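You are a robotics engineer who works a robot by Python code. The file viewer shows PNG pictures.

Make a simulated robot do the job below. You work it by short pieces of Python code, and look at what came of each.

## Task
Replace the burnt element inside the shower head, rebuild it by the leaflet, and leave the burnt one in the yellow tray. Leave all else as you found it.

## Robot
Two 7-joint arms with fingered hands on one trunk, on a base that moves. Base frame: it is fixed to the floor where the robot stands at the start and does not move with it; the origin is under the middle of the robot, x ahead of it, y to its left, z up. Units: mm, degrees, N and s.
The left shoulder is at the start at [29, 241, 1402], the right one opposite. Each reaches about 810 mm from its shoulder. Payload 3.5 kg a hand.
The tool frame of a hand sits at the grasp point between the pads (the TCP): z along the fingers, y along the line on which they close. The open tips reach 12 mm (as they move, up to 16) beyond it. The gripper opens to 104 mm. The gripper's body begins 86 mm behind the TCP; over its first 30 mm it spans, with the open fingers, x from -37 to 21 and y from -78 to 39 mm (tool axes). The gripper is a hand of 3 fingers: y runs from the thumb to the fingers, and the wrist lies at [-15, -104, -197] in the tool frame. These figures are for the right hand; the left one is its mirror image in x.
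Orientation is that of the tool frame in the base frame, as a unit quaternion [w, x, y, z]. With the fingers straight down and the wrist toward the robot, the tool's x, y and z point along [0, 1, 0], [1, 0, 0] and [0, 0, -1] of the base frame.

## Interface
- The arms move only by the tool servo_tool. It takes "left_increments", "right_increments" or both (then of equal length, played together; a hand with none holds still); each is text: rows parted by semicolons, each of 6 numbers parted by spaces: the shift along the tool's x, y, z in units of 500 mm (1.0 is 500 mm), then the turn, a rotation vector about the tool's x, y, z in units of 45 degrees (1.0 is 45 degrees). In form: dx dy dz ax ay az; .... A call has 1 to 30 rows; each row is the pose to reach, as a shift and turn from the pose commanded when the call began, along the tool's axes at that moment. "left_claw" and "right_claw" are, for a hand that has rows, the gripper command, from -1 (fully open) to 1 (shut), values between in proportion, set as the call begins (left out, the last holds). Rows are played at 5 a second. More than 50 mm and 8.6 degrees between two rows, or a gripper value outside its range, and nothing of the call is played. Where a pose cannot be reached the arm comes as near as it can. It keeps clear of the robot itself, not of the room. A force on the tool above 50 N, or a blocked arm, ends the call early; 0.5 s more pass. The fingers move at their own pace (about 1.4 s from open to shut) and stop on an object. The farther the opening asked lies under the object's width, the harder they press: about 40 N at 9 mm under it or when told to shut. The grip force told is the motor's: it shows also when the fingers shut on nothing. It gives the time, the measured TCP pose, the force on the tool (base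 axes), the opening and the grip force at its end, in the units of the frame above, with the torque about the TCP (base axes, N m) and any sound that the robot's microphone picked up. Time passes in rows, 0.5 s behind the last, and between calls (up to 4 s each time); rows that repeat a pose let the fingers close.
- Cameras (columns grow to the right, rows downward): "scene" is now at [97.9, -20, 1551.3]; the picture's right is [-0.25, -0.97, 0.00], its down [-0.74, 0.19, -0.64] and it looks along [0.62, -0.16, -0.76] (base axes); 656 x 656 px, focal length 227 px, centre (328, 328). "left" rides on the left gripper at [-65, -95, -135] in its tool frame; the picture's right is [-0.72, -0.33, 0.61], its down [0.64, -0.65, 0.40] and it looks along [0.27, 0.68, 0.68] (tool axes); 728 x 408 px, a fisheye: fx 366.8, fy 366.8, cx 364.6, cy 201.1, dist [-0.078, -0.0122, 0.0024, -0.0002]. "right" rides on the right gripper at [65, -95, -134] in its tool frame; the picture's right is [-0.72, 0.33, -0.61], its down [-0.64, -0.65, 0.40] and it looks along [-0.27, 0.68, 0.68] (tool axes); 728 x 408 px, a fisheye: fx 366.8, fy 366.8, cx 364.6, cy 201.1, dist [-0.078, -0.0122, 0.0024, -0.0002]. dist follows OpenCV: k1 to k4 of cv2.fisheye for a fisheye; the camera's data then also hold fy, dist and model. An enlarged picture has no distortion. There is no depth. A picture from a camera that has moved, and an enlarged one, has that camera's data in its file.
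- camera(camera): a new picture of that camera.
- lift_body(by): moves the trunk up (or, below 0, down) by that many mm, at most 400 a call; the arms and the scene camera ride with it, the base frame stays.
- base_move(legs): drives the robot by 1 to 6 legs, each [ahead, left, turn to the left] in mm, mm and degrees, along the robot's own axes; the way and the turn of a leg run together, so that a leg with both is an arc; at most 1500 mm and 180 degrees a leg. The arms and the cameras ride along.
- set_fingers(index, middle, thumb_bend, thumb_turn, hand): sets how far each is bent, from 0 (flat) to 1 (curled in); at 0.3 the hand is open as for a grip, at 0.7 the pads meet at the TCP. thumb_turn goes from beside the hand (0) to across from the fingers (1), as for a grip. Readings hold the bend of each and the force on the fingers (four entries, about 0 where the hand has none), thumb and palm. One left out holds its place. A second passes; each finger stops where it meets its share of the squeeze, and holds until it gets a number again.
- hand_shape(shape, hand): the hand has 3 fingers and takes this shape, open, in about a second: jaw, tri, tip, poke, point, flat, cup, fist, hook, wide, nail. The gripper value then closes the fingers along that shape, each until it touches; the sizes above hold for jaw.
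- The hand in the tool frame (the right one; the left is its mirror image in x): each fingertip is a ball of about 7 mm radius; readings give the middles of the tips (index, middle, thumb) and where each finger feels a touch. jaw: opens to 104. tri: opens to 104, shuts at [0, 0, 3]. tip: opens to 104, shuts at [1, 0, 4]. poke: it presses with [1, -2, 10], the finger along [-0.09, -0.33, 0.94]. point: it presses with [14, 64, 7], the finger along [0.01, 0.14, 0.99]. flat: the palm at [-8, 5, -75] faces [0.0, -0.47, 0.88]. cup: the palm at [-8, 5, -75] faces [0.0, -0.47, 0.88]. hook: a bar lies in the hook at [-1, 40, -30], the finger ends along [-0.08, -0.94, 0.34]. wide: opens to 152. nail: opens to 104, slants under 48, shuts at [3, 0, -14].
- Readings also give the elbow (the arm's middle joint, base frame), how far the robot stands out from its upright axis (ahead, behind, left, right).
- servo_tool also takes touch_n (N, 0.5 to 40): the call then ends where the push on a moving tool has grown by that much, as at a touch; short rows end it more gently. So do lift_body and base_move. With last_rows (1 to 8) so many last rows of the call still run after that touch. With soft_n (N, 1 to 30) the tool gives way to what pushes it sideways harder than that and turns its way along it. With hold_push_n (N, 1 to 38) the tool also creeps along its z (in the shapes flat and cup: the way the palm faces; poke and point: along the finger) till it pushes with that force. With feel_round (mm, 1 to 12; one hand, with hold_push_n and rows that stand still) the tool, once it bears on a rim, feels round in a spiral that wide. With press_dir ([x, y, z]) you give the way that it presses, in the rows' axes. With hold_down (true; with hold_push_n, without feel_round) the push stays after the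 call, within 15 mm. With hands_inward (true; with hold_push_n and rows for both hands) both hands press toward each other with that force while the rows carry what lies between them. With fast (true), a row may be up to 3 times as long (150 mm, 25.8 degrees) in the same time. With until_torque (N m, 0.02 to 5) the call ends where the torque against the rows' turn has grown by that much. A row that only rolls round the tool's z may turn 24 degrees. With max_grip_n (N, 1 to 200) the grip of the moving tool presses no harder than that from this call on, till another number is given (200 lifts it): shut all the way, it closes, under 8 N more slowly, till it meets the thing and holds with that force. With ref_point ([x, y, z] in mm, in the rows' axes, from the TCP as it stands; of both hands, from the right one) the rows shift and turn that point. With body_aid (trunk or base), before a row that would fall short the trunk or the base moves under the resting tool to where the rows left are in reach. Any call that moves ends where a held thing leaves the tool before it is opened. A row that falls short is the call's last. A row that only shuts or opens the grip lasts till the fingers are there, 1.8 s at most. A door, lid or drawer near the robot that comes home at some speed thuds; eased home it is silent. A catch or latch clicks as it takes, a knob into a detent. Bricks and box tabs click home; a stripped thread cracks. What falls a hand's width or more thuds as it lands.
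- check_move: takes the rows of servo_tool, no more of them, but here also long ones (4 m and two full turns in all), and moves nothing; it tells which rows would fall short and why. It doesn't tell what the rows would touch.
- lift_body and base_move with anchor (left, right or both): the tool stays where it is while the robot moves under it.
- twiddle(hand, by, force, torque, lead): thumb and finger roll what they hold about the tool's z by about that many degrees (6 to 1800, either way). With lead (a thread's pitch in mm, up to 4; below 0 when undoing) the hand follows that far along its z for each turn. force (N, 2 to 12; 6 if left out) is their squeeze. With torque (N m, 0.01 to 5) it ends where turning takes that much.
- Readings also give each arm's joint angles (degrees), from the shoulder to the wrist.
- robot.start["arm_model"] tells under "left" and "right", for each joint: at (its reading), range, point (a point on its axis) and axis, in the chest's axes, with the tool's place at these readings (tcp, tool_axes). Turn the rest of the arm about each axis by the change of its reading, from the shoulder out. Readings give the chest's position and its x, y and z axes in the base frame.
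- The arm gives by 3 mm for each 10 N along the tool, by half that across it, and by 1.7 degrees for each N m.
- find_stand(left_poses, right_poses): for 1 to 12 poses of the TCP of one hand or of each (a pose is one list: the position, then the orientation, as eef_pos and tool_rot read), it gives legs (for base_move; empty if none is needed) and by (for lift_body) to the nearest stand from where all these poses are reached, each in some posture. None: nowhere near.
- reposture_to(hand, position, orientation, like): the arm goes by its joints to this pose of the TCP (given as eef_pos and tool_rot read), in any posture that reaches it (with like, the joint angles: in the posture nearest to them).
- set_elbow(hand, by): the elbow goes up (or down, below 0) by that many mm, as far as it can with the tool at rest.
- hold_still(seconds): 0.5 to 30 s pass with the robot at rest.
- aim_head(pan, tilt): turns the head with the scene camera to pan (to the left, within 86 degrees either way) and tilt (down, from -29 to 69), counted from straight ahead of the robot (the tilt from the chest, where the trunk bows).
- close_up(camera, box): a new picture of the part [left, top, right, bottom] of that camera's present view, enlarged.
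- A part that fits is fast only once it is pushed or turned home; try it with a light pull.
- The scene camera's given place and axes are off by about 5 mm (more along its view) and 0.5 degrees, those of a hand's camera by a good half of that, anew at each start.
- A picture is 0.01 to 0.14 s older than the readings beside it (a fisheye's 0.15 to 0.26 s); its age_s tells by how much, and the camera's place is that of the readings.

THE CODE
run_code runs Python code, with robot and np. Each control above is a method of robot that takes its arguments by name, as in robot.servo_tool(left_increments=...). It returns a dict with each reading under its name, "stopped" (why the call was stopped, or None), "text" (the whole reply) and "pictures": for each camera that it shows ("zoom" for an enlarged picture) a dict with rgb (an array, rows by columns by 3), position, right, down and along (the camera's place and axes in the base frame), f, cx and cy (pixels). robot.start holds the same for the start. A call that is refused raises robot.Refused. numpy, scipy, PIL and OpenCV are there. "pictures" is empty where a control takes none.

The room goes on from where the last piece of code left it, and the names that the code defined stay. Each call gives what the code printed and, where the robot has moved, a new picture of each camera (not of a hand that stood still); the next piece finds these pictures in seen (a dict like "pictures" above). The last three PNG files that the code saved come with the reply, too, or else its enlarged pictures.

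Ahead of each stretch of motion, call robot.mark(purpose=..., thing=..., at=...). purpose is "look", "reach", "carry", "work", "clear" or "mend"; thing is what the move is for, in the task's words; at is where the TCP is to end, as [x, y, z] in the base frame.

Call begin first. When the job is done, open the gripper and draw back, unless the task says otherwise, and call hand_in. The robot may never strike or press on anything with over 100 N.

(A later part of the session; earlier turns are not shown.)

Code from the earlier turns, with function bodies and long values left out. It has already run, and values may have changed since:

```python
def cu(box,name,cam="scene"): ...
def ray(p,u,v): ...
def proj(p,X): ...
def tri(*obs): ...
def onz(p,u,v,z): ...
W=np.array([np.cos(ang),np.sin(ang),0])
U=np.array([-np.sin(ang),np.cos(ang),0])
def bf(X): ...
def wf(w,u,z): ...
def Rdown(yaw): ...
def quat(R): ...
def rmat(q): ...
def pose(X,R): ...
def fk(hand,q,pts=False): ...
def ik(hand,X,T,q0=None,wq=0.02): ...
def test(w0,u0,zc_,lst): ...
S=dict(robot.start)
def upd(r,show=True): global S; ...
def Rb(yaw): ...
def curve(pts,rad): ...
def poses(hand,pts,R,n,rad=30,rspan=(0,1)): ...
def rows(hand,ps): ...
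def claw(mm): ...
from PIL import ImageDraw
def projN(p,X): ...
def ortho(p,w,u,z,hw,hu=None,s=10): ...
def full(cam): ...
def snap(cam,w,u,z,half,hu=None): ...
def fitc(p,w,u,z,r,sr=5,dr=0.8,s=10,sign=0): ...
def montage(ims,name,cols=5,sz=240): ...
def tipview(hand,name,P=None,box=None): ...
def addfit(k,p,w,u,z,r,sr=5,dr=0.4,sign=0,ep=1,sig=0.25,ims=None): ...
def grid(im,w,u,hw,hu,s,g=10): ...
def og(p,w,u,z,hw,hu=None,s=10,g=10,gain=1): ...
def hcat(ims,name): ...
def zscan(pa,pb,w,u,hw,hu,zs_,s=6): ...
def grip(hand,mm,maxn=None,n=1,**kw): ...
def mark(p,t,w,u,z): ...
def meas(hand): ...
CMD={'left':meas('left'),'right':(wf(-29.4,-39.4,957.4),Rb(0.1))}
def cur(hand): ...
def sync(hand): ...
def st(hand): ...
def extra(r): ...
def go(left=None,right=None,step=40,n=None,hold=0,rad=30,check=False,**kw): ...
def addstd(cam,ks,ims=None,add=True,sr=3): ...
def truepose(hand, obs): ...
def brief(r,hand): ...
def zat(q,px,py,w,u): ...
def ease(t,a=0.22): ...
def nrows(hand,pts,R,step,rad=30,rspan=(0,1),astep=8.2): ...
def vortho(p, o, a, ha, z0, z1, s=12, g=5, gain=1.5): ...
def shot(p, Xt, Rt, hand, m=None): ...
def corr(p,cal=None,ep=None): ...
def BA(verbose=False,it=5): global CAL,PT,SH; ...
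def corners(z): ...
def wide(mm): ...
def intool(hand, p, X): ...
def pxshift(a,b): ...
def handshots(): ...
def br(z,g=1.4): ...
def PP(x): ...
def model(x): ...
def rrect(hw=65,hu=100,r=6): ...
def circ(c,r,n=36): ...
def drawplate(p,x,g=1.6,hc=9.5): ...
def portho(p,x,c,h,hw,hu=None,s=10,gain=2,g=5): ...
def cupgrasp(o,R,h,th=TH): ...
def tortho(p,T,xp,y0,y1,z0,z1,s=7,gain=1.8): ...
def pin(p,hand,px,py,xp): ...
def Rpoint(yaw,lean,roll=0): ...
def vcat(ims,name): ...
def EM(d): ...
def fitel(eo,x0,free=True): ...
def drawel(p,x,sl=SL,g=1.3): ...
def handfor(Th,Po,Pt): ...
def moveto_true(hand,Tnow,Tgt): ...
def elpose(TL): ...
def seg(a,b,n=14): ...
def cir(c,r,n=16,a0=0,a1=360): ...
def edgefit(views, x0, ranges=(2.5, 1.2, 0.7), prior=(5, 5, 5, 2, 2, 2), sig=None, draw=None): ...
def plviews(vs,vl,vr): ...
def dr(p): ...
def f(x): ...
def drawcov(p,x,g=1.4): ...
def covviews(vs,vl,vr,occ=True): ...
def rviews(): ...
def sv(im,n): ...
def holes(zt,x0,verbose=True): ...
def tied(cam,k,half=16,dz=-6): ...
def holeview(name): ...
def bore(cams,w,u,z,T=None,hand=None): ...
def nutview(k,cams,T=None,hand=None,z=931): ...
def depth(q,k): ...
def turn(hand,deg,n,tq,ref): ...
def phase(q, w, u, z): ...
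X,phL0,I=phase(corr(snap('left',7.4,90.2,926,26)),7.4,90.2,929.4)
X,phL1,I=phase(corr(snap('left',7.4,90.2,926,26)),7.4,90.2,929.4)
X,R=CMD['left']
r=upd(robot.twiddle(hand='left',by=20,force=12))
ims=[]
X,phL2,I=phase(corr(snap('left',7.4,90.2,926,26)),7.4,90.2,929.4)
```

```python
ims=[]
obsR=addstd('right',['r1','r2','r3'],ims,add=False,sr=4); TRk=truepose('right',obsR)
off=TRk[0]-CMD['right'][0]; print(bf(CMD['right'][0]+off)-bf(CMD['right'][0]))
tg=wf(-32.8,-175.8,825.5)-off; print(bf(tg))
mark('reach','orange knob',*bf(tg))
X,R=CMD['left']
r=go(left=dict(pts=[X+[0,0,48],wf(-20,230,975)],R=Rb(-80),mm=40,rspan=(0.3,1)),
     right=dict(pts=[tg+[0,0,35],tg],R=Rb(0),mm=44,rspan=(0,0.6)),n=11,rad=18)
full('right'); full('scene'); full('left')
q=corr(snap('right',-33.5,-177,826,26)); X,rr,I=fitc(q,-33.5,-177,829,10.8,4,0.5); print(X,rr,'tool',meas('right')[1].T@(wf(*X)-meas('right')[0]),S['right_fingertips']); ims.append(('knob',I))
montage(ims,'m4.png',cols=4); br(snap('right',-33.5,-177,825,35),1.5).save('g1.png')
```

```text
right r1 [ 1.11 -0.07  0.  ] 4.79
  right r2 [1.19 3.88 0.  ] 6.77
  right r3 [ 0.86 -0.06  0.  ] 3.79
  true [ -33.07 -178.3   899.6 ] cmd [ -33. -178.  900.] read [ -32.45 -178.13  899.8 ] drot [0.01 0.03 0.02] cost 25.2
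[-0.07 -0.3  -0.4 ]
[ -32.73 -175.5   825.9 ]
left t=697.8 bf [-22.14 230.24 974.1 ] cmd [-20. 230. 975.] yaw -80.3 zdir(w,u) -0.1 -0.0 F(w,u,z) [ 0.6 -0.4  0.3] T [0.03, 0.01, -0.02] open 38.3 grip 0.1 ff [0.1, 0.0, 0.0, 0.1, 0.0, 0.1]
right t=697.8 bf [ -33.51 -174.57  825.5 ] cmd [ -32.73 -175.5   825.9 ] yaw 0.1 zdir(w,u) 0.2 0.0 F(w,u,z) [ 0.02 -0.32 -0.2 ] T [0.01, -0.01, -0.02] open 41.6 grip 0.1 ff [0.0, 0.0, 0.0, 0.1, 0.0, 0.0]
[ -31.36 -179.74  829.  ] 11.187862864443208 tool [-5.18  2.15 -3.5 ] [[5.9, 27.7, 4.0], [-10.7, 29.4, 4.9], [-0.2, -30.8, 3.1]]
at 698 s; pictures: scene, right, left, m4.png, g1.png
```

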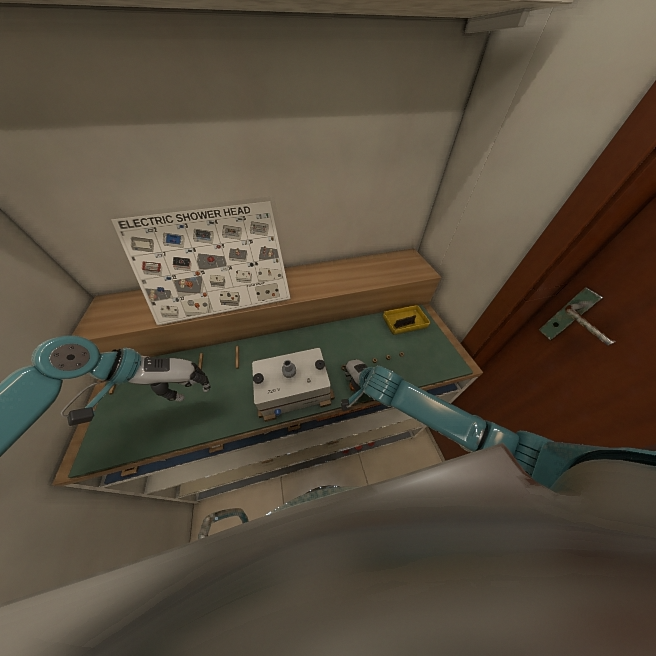

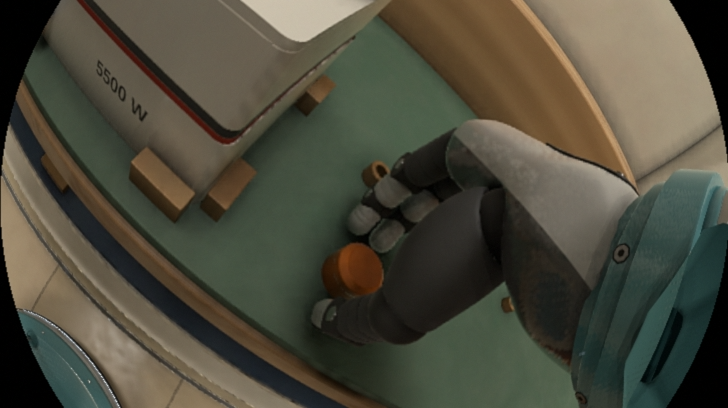

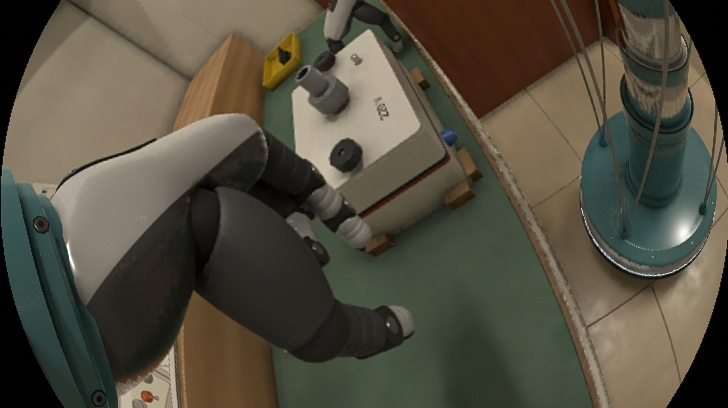

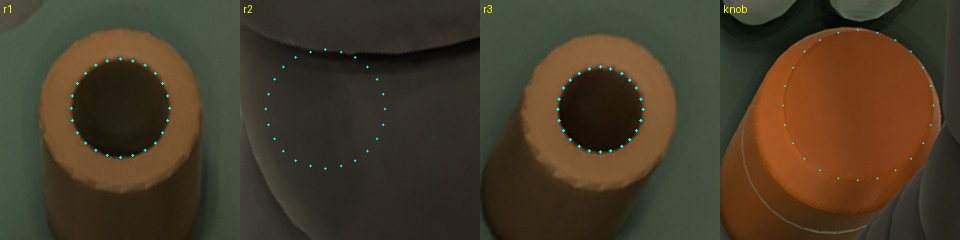

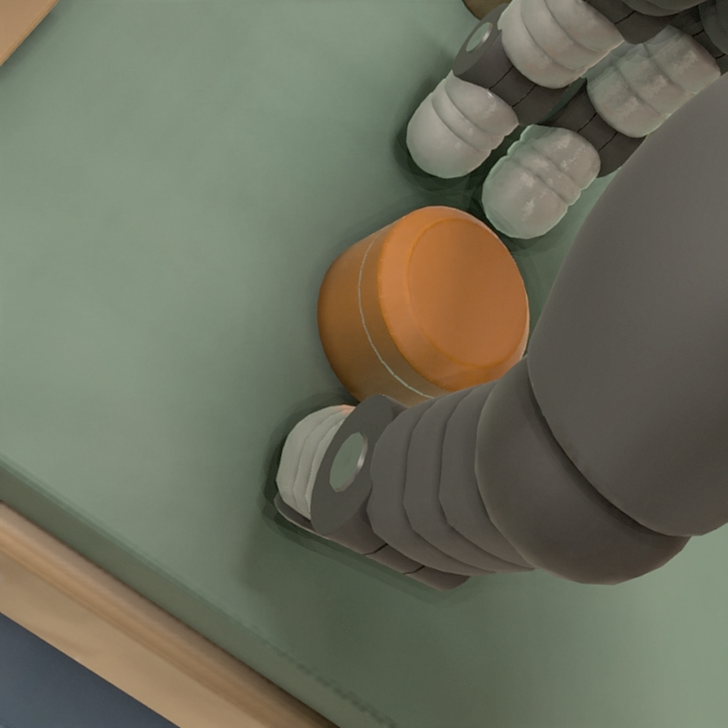

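```python
r=grip('right',0,18,n=2)
full('right'); KG=snap('right',-33.5,-177,828,26)
def knobtop(q,w,u,z):
    X,rr,I=fitc(q,w,u,z,10.8,3,0.4); return X,rr,I
X,rr,I=knobtop(corr(KG),-34,-177,832.5); print(X,rr,'tool',meas('right')[1].T@(wf(*X)-meas('right')[0]))
hcat([br(KG,1.5),I.resize((500,500))],'g1.png')
```

```text
> right_touch: [[3.9, 10.9, 2.2], [-9.0, 13.4, 2.6], [-1.3, -12.9, 1.4]]
right t=699.3 bf [ -33.55 -174.47  825.6 ] cmd [ -32.73 -175.5   825.9 ] yaw 0.1 zdir(w,u) 0.2 0.0 F(w,u,z) [ 0.62 -0.17  0.1 ] T [0.0, -0.03, 0.0] open 20.2 grip 17.8 ff [10.6, 5.4, 0.0, 0.1, 16.1, 0.0]
  tips [[6.2, 13.8, 4.2], [-11.1, 17.2, 3.4], [0.0, -16.7, 1.7]]
[ -31.97 -179.06  832.5 ] 10.87807123456741 tool [-4.58  1.59 -6.9 ]
at 699 s; pictures: scene, right, g1.png
```

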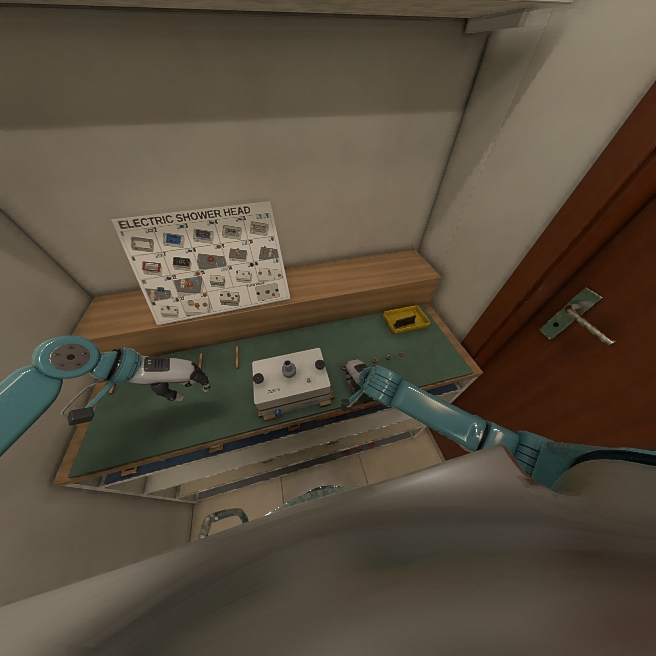

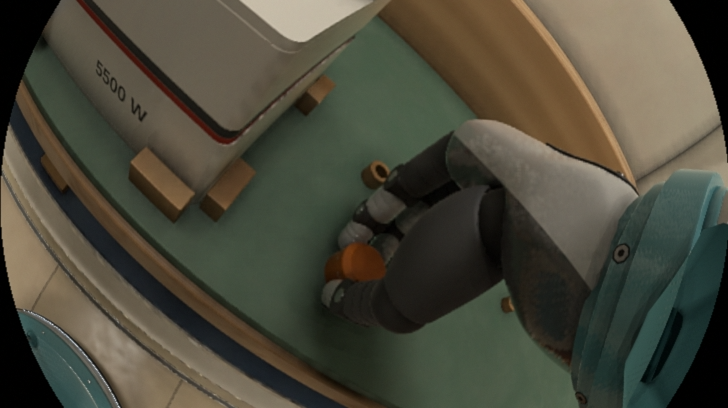

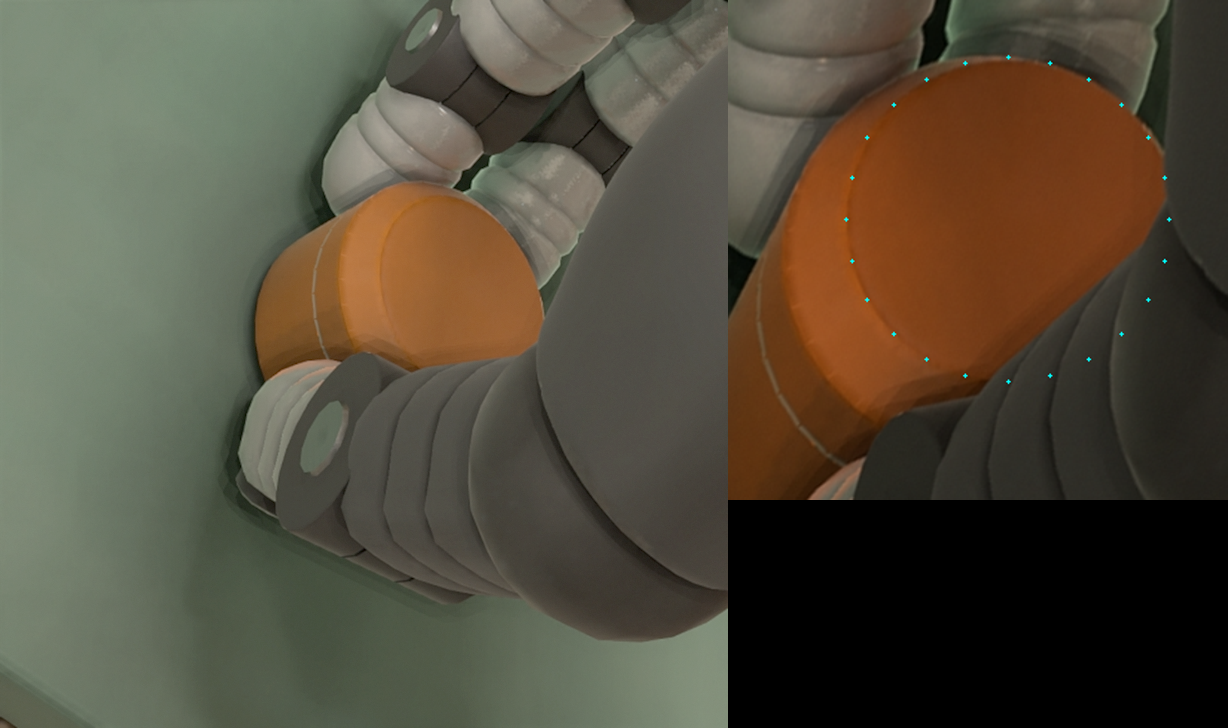

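```python
Kpre=q
sv(grid(ortho(Kpre,-33.5,-177,812.5,30,30,12),-33.5,-177,30,30,12,5),'o1.png')
def kmodel(hs,ht,a=(95,235)):
    return cir([0,0,ht],10.8,24)+cir([0,0,hs],14,14,*a)+cir([0,0,0.5],14,8,95,150)
def drawk(q,x,hs,ht):
    o,R=PP(x); I=br(q,1.6); d=ImageDraw.Draw(I)
    for c in (circ([0,0,ht],10.8),circ([0,0,hs],14),circ([0,0,0],14),circ([0,0,ht-3],14)):
        d.line([tuple(v) for v in projN(q,o+c@R.T)],fill=(0,255,255))
    return I
hcat([drawk(Kpre,[-34,-177.5,812.5,0,0,0],11,20),drawk(corr(KG),[-32.5,-178.5,812.5,0,0,0],11,20)],'o2.png')
```

```text
at 699 s; pictures: o1.png, o2.png
```

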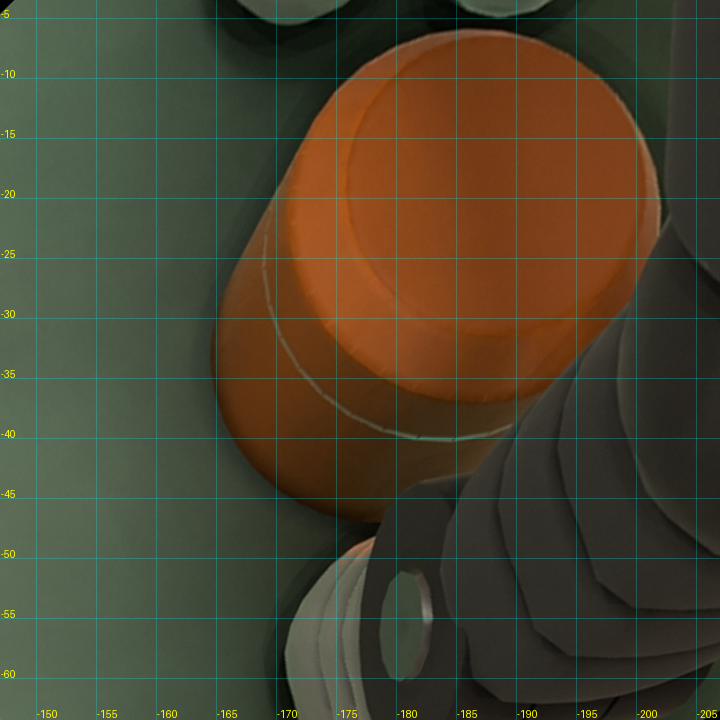

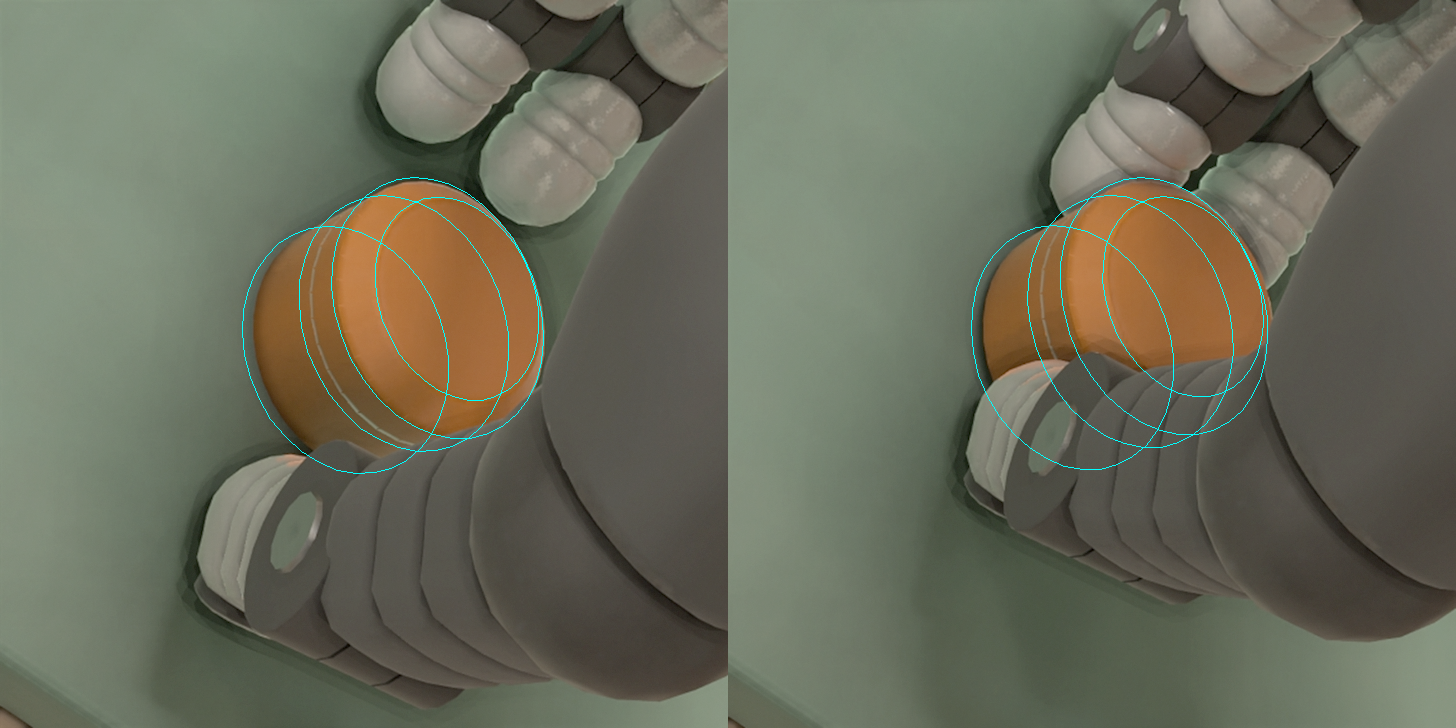

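```python
X0,R0=CMD['right']
mark('carry','orange knob',-31,-36.3,929)
r=go(right=dict(pts=[X0+[0,0,75],wf(-34,-135,962),wf(-31,-36.3,962),wf(-31,-36.3,946)],R=Rb(0)),step=25,rad=22,max_grip_n=14)
print(S['right_fingertips'])
full('scene'); full('left'); full('right')
hcat([br(snap(c,-30.4,-40,936,24),1.6).resize((640,640)) for c in ('scene','left','right')],'n1.png')
```

```text
> right_touch: [[4.7, 11.1, 2.6], [-9.4, 13.7, 1.8], [-0.9, -13.6, 0.9]]
right t=702.3 bf [-32.29 -36.7  946.4 ] cmd [-31.  -36.3 946. ] yaw 0.1 zdir(w,u) 0.1 0.2 F(w,u,z) [-0.46 -0.19  0.5 ] T [0.0, 0.01, 0.03] open 18.7 grip 13.7 ff [8.9, 4.8, 0.0, 0.0, 12.6, 0.0]
[[6.2, 13.8, 4.2], [-10.9, 16.8, 4.4], [0.1, -18.2, 2.4]]
at 702 s; pictures: scene, right, n1.png
```

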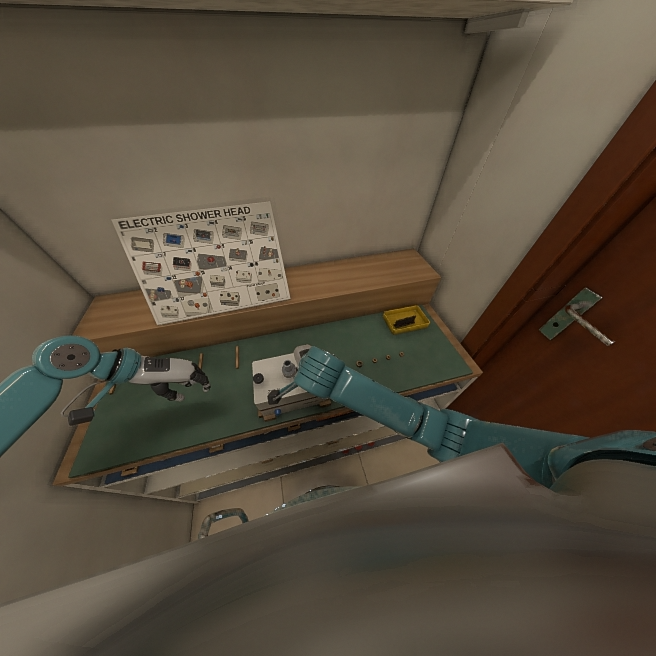

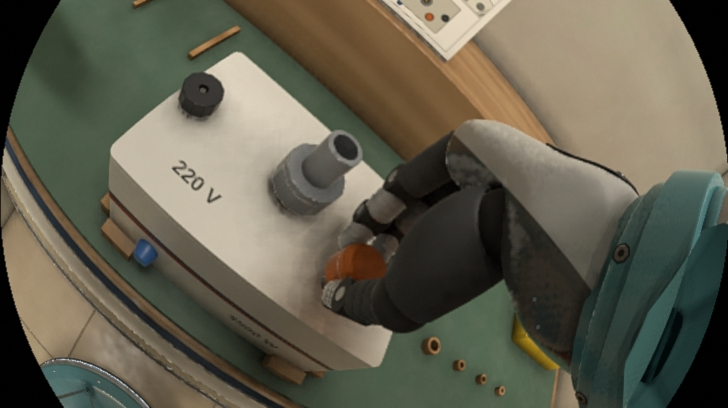

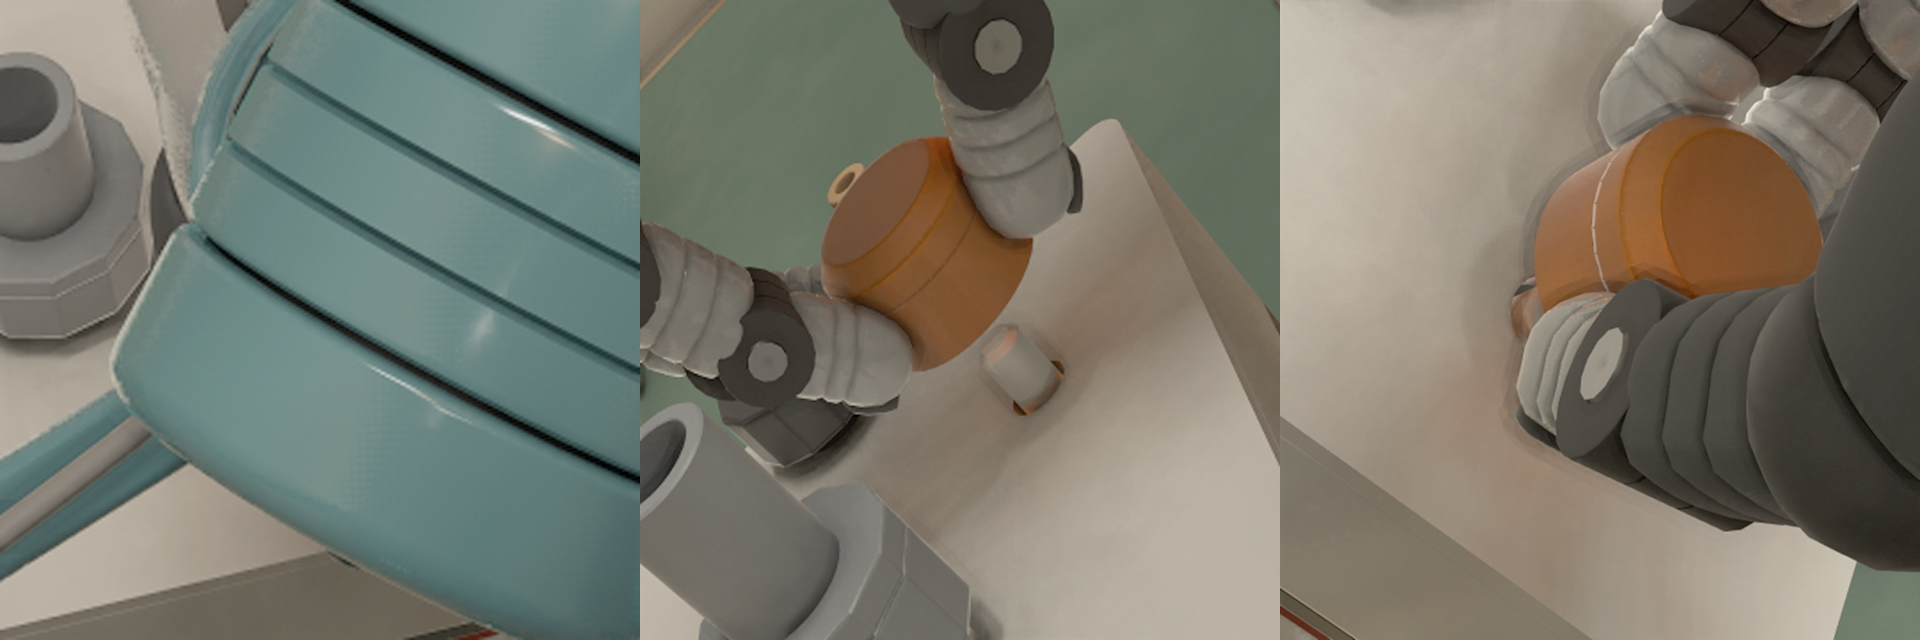

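```python
ims=[]
q=corr(snap('scene',7.4,90.2,927.7,16)); X,rr,I=fitc(q,7.4,90.2,927.7,1.97,2.5,0.1,sign=-1); print('studL',X); PT['studL']=X.copy()
q=corr(snap('scene',6,5.8,969,20)); X,rr,I=fitc(q,6,5.8,969,7.5,3,0.2,sign=1); print('inlet',X); PT['inlet']=X.copy(); ims.append(('inl',I))
obsR=addstd('right',['studL','inlet','r2','r3'],ims,add=False,sr=3.5); TRk=truepose('right',obsR)
obsL=addstd('left',['studL','inlet'],ims,add=False,sr=4); TLk=truepose('left',obsL)
kr=shot(snap('right',-30.4,-40,940,20),*TRk,'right'); kl=shot(snap('left',-30.4,-40,936,18),*TLk,'left')
montage(ims,'m4.png',cols=7)
def drawk(q,x):
    o,R=PP(x); I=br(q,1.6); d=ImageDraw.Draw(I)
    for c in (circ([0,0,20.1],10.8),circ([0,0,12.1],13.7),circ([0,0,0.3],13.4),circ([0,0,16.9],13.6)):
        d.line([tuple(v) for v in projN(q,o+c@R.T)],fill=(0,255,255))
    w,u,z=PT['shaft']
    for zz,rr in ((926,2.85),(925,4),(915,5.1)):
        d.line([tuple(v) for v in projN(q,np.array([wf(w+rr*np.cos(t),u+rr*np.sin(t),zz) for t in np.linspace(0,2*np.pi,30)]))],fill=(0,255,0))
    return I
x0=[-31,-41,933.3,0,0,0]
hcat([drawk(kr,x0),drawk(kl,x0)],'n1.png')
```

```text
studL [  7.34  90.24 927.7 ]
inlet [  5.93   6.07 969.  ]
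  right studL [-0.25 -0.99  0.  ] 1.96
  right inlet [-0.98 -0.75  0.  ] 7.45
  right r2 [0.1  0.92 0.  ] 6.75
  right r3 [0.01 1.39 0.  ] 3.76
  true [-32.72 -35.84 947.5 ] cmd [-31.  -36.3 946. ] read [-32.29 -36.7  946.4 ] drot [-0.09  0.17 -0.08] cost 2.5
  left studL [-0.05 -2.11  0.  ] 1.83
  left inlet [-0.11 -1.74  0.  ] 7.46
  true [-22.   231.81 973.87] cmd [-20. 230. 975.] read [-22.14 230.24 974.1 ] drot [-0.02 -0.01  0.02] cost 2.0
at 702 s; pictures: m4.png, n1.png
```

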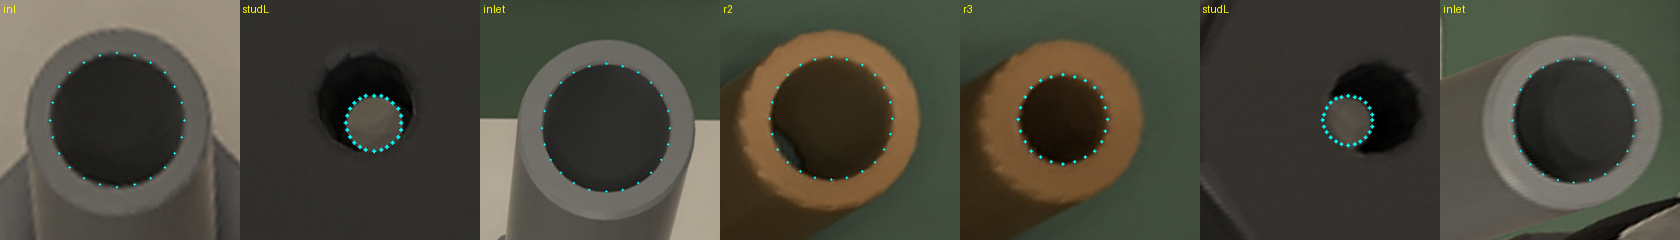

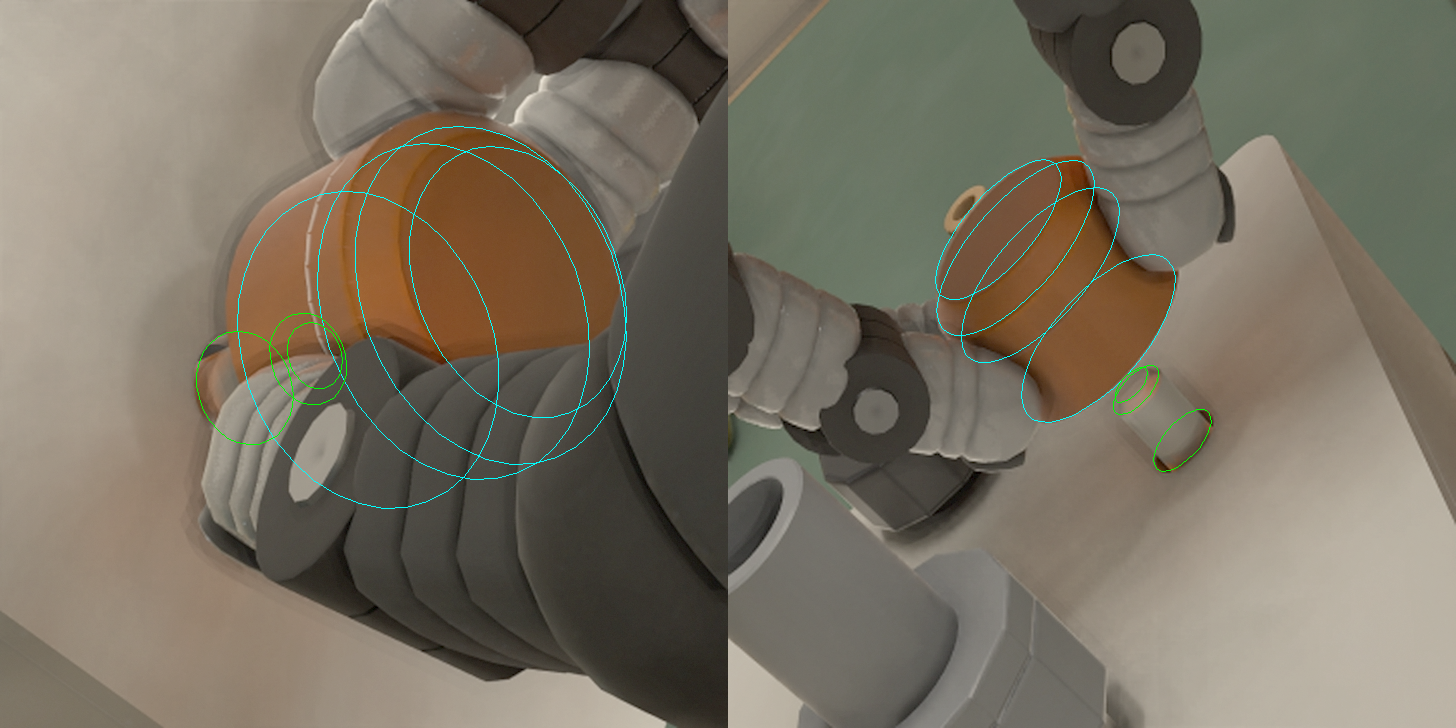

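```python
V=[(kr,cir([0,0,20.1],10.8,16,-30,170)+cir([0,0,12.1],13.7,10,70,165)+cir([0,0,0.3],13.4,10,65,150),0.3),
   (kl,cir([0,0,20.1],10.8,24)+cir([0,0,12.1],13.7,10,50,150)+cir([0,0,0.3],13.4,12,45,170),0.3)]
xk,im=edgefit(V,np.array([-31,-39.8,934.3,0,0,0]),ranges=(1.2,0.7,0.4),prior=(5,5,5,4,4,0.01))
hcat(im,'n2.png'); hcat([drawk(kr,xk),drawk(kl,xk)],'n1.png')
```

```text
pose [-31.41 -39.37 933.99   0.02   0.69  -0.  ] cam [ 0.2  0.   0.1 -0.2 -0.  -0.1] inl 76 77
at 702 s; pictures: n2.png, n1.png
```

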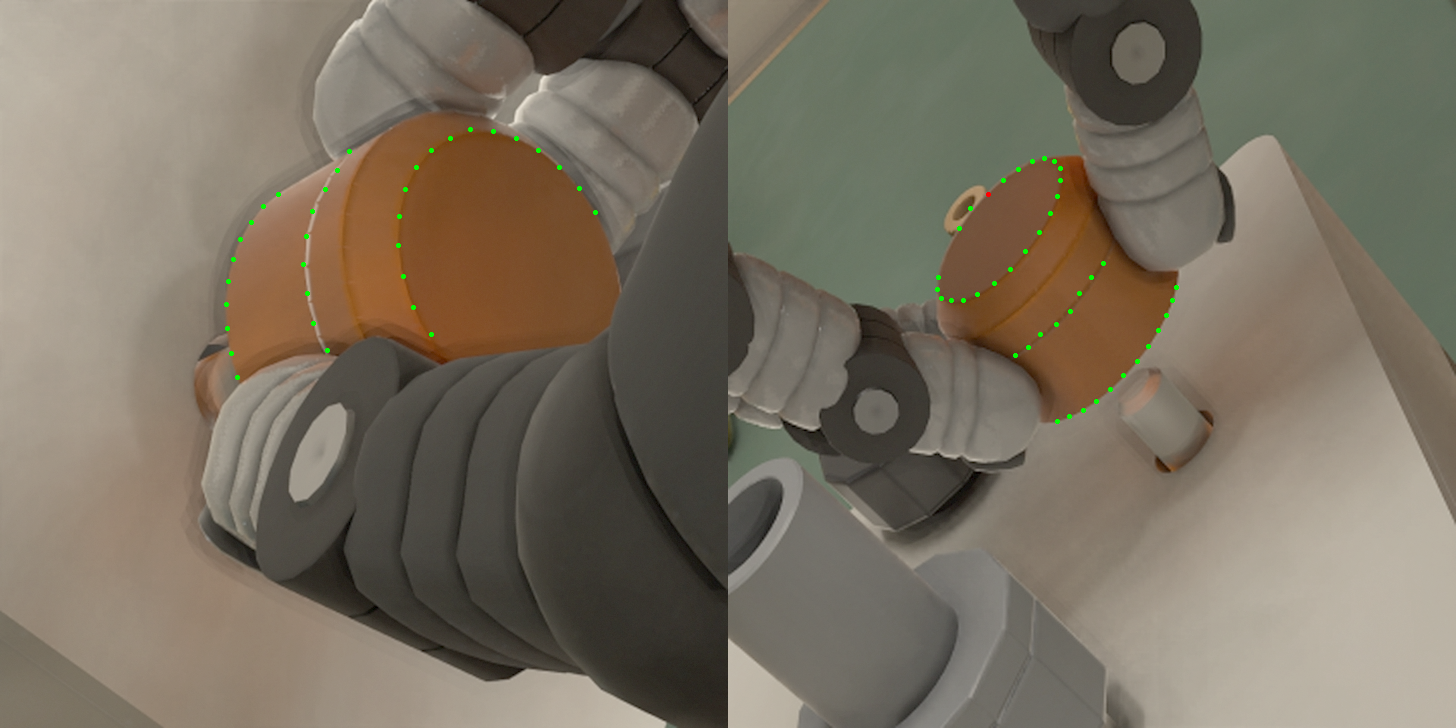

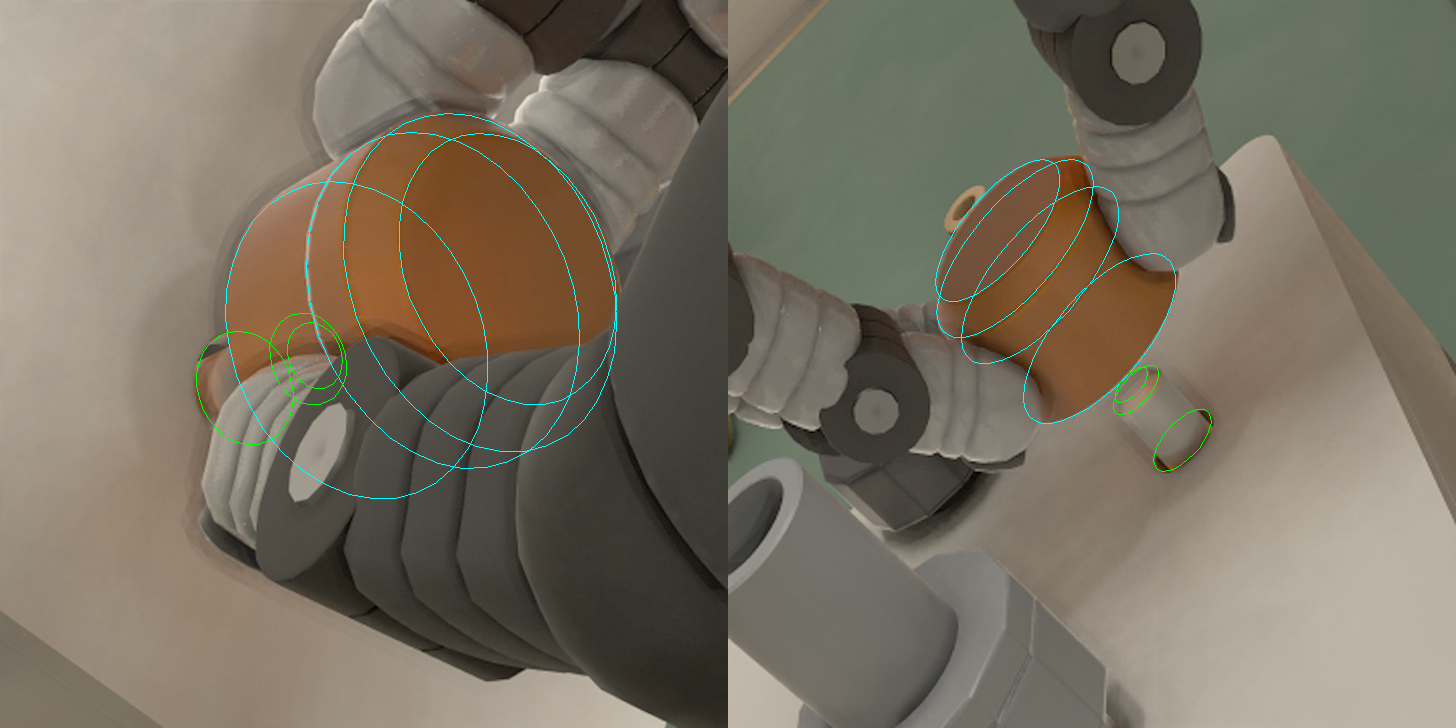

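```python
X,R=CMD['right']; X1=X+W*0.9+U*-0.55
r=go(right=dict(pts=[X1+[0,0,-2],X1+[0,0,-18.5]],R=R),n=7,rad=0.3,touch_n=5)
print(S['right_fingertips'])
def knobpose(z0,name='n1.png'):
    full('left'); full('right'); ims=[]
    TRk=truepose('right',addstd('right',['studL','inlet'],ims,add=False,sr=3.5)); TLk=truepose('left',addstd('left',['studL','inlet'],ims,add=False,sr=4))
    kr=shot(snap('right',-30.4,-40,z0+8,20),*TRk,'right'); kl=shot(snap('left',-30.4,-40,z0+5,18),*TLk,'left')
    V=[(kr,cir([0,0,20.1],10.8,16,-30,170)+cir([0,0,12.1],13.7,10,70,165)+cir([0,0,0.3],13.4,10,65,150),0.3),(kl,cir([0,0,20.1],10.8,24)+cir([0,0,12.1],13.7,10,50,150)+cir([0,0,0.3],13.4,12,45,170),0.3)]
    xk,im=edgefit(V,np.array([-30.5,-39.9,z0,0,0,0]),ranges=(1.5,0.8,0.4),prior=(5,5,5,4,4,0.01)); hcat([drawk(kr,xk),drawk(kl,xk)],name); return xk
xk=knobpose(S['right_eef_pos'][2]-12.4)
```

```text
> right_touch: [[4.3, 11.0, 2.6], [-8.6, 13.0, 1.4], [-0.9, -13.1, 1.4]]
right t=704.0 bf [-30.1  -35.99 928.1 ] cmd [-30.1  -36.85 927.5 ] yaw 0.1 zdir(w,u) 0.4 0.2 F(w,u,z) [ 0.23 -1.31  0.3 ] T [0.01, 0.0, 0.01] open 18.9 grip 13.9 ff [9.2, 5.1, 0.0, 0.0, 13.0, 0.0]
[[6.0, 15.1, 4.0], [-10.9, 16.8, 4.4], [0.2, -17.2, 3.1]]
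  right studL [-0.95 -0.64  0.  ] 1.9
  right inlet [-1.63  0.43  0.  ] 7.38
  true [-30.35 -36.   929.36] cmd [-30.1  -36.85 927.5 ] read [-30.1  -35.99 928.1 ] drot [ 0.04 -0.02  0.04] cost 1.2
  left studL [-0.02 -2.04  0.  ] 1.84
  left inlet [-0.14 -1.58  0.  ] 7.45
  true [-22.06 231.81 973.8 ] cmd [-20. 230. 975.] read [-22.14 230.24 974.  ] drot [-0.02  0.    0.02] cost 2.0
pose [-30.26 -40.12 915.76   0.12   0.84  -0.  ] cam [ 0.2  0.   0.  -0.2 -0.  -0. ] inl 75 75
at 704 s; pictures: scene, right, n1.png
```

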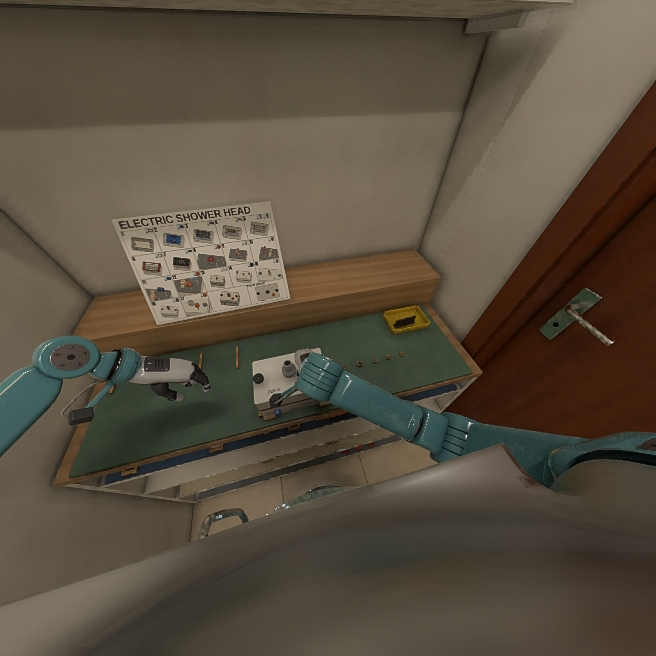

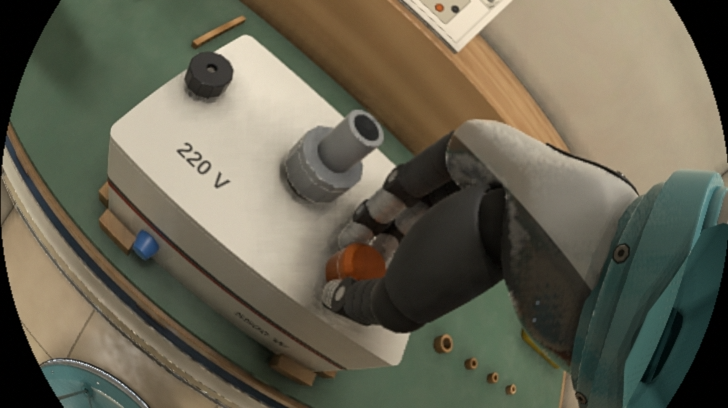

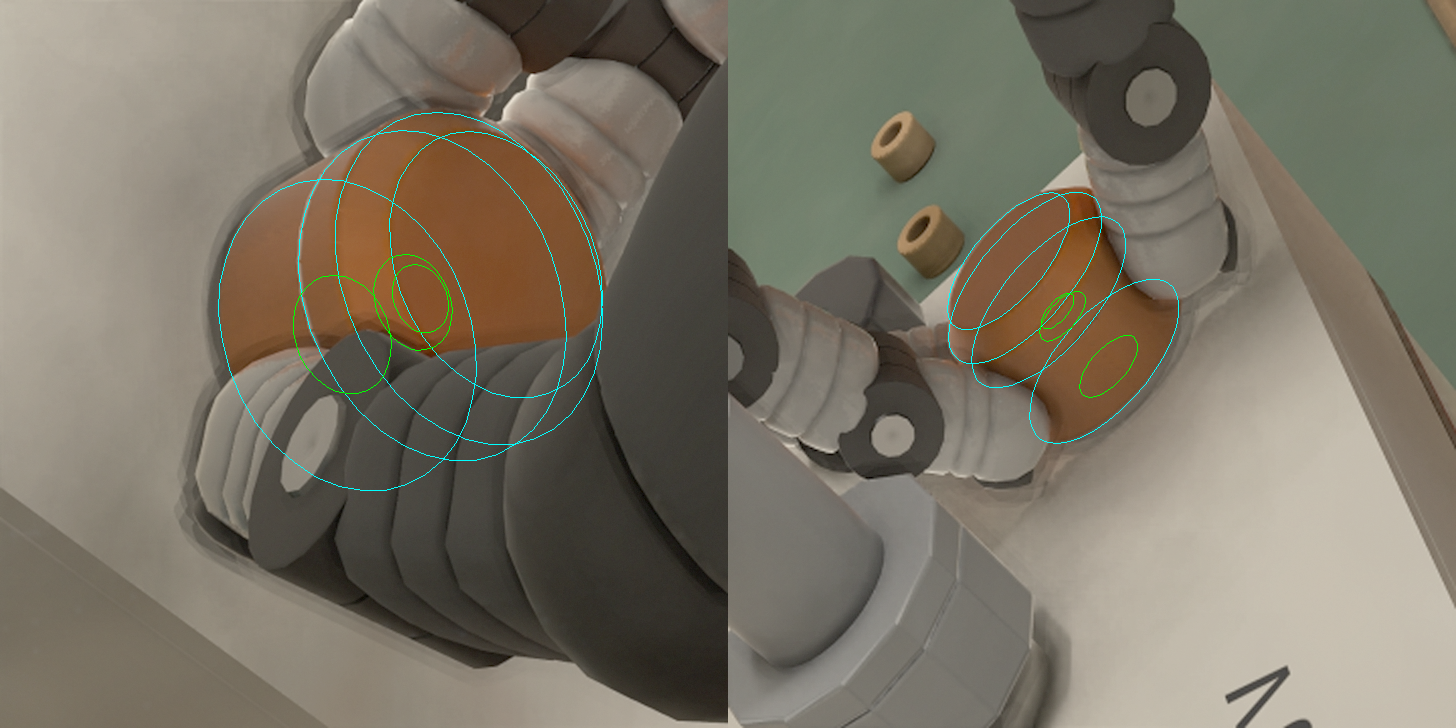

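```python
X,R=CMD['right']
mark('work','orange knob',-30.1,-36.9,925)
r=go(right=dict(pts=[X+[0,0,-5]],R=R),n=5,hold=1)
print(S['right_fingertips'])
xk=knobpose(915.3)
```

```text
> heard: snap
right t=705.7 bf [-29.06 -30.46 927.2 ] cmd [-30.1  -36.85 922.5 ] yaw 0.2 zdir(w,u) 0.4 0.8 F(w,u,z) [1.05 7.82 2.9 ] T [-0.24, 0.11, -0.07] open 11.6 grip 13.7 ff [0.0, 0.1, 0.0, 0.1, 0.0, 0.0]
[[6.3, 4.8, 2.1], [-10.5, 15.1, 4.8], [6.5, -3.7, -1.3]]
  right studL [ 0.87 -1.27  0.  ] 1.98
  right inlet [ 0.13 -1.61  0.  ] 7.48
  true [-29.29 -29.08 927.21] cmd [-30.1  -36.85 922.5 ] read [-29.06 -30.46 927.2 ] drot [-0.1   0.08  0.09] cost 2.1
  left studL [ 1.44 -3.9   0.  ] 1.9
  left inlet [ 1.22 -3.68  0.  ] 7.48
  true [-23.58 232.87 972.57] cmd [-20. 230. 975.] read [-22.48 229.77 973.  ] drot [-0.01  0.02  0.02] cost 4.0
pose [-30.54 -39.3  914.55   1.61   0.23   0.  ] cam [ 0.1 -0.   0.1 -0.1  0.  -0.1] inl 38 38
at 706 s; pictures: scene, right, n1.png
```

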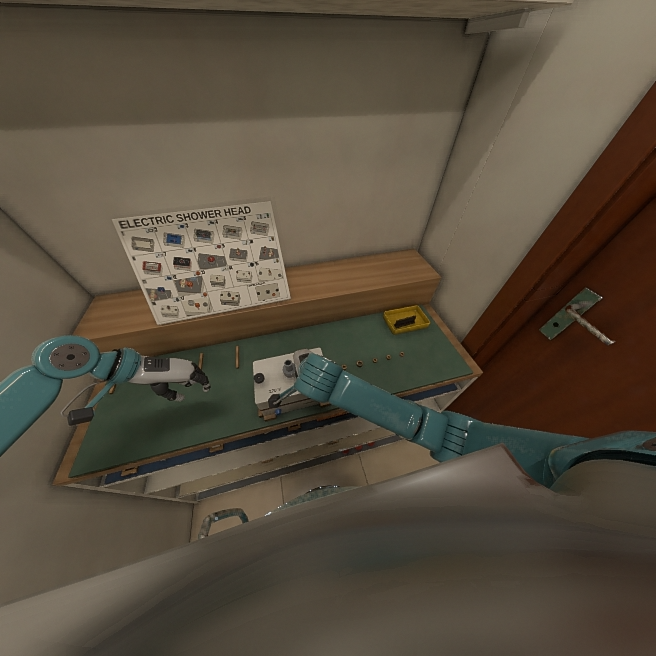

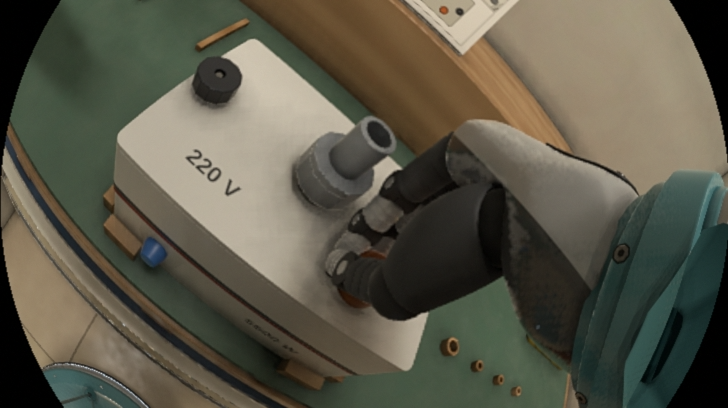

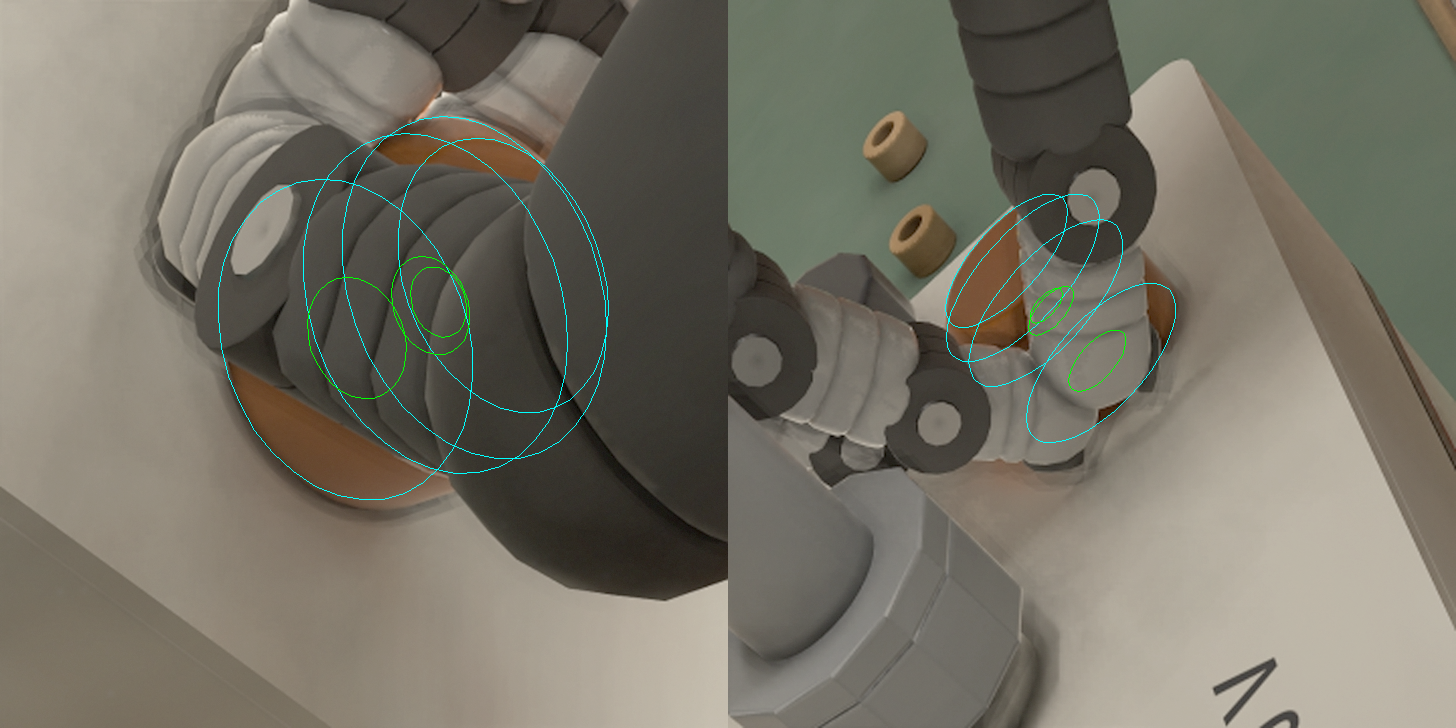

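```python
mark('mend','orange knob',-29.8,-39.5,928)
r=go(right=dict(pts=[wf(-29.5,-30.5,926.5)],R=Rb(0),mm=42),n=2,hold=2)
print(S['right_fingertips'])
r=go(right=dict(pts=[wf(-29.8,-39.5,927.5)],R=Rb(0)),n=2)
full('scene'); ims=[]
q=corr(snap('scene',7.4,90.2,927.7,16)); X,rr,I=fitc(q,7.4,89.5,927.7,1.97,3,0.1,sign=-1); print('studL',X); PT['studL']=X.copy()
q=corr(snap('scene',6,5.8,969,20)); X,rr,I=fitc(q,6,5.8,969,7.5,3,0.2,sign=1); print('inlet',X); PT['inlet']=X.copy()
xk=knobpose(915.0); print(S['right_fingertips'])
```

```text
right t=706.8 bf [-28.88 -30.38 927.  ] cmd [-29.5 -30.5 926.5] yaw 0.1 zdir(w,u) 0.3 0.2 F(w,u,z) [-0.   -0.76  0.8 ] T [0.0, 0.0, 0.0] open 41.4 grip 0.0 ff [0.0, 0.0, 0.1, 0.0, 0.1, 0.1]
[[6.3, 27.7, 4.0], [-11.4, 28.3, 2.4], [0.5, -28.9, 2.9]]
right t=707.7 bf [-28.27 -37.5  928.4 ] cmd [-29.8 -39.5 927.5] yaw 0.1 zdir(w,u) 0.2 0.3 F(w,u,z) [-0.2 -0.3  0.2] T [-0.02, 0.01, 0.0] open 42.1 grip 0.1 ff [0.1, 0.0, 0.0, 0.0, 0.0, 0.0]
studL [  7.43  89.05 927.7 ]
inlet [  6.12   4.78 969.  ]
  right studL [ 0.46 -1.96  0.  ] 1.93
  right inlet [ 0.03 -1.96  0.  ] 7.45
  true [-28.62 -35.61 928.61] cmd [-29.8 -39.5 927.5] read [-28.27 -37.5  928.4 ] drot [-0.04  0.03  0.05] cost 2.0
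  left studL [-0.19 -0.44  0.  ] 1.82
  left inlet [-0.3   0.58  0.  ] 7.42
  true [-21.94 230.98 973.86] cmd [-20. 230. 975.] read [-21.95 230.32 973.7 ] drot [-0.07  0.   -0.02] cost 1.0
pose [-30.25 -41.31 914.61   0.58  -0.26  -0.  ] cam [-0.  0.  0.  0. -0. -0.] inl 77 77
[[6.3, 27.7, 4.0], [-11.4, 28.3, 2.4], [0.5, -28.9, 2.9]]
at 708 s; pictures: scene, right, n1.png
```

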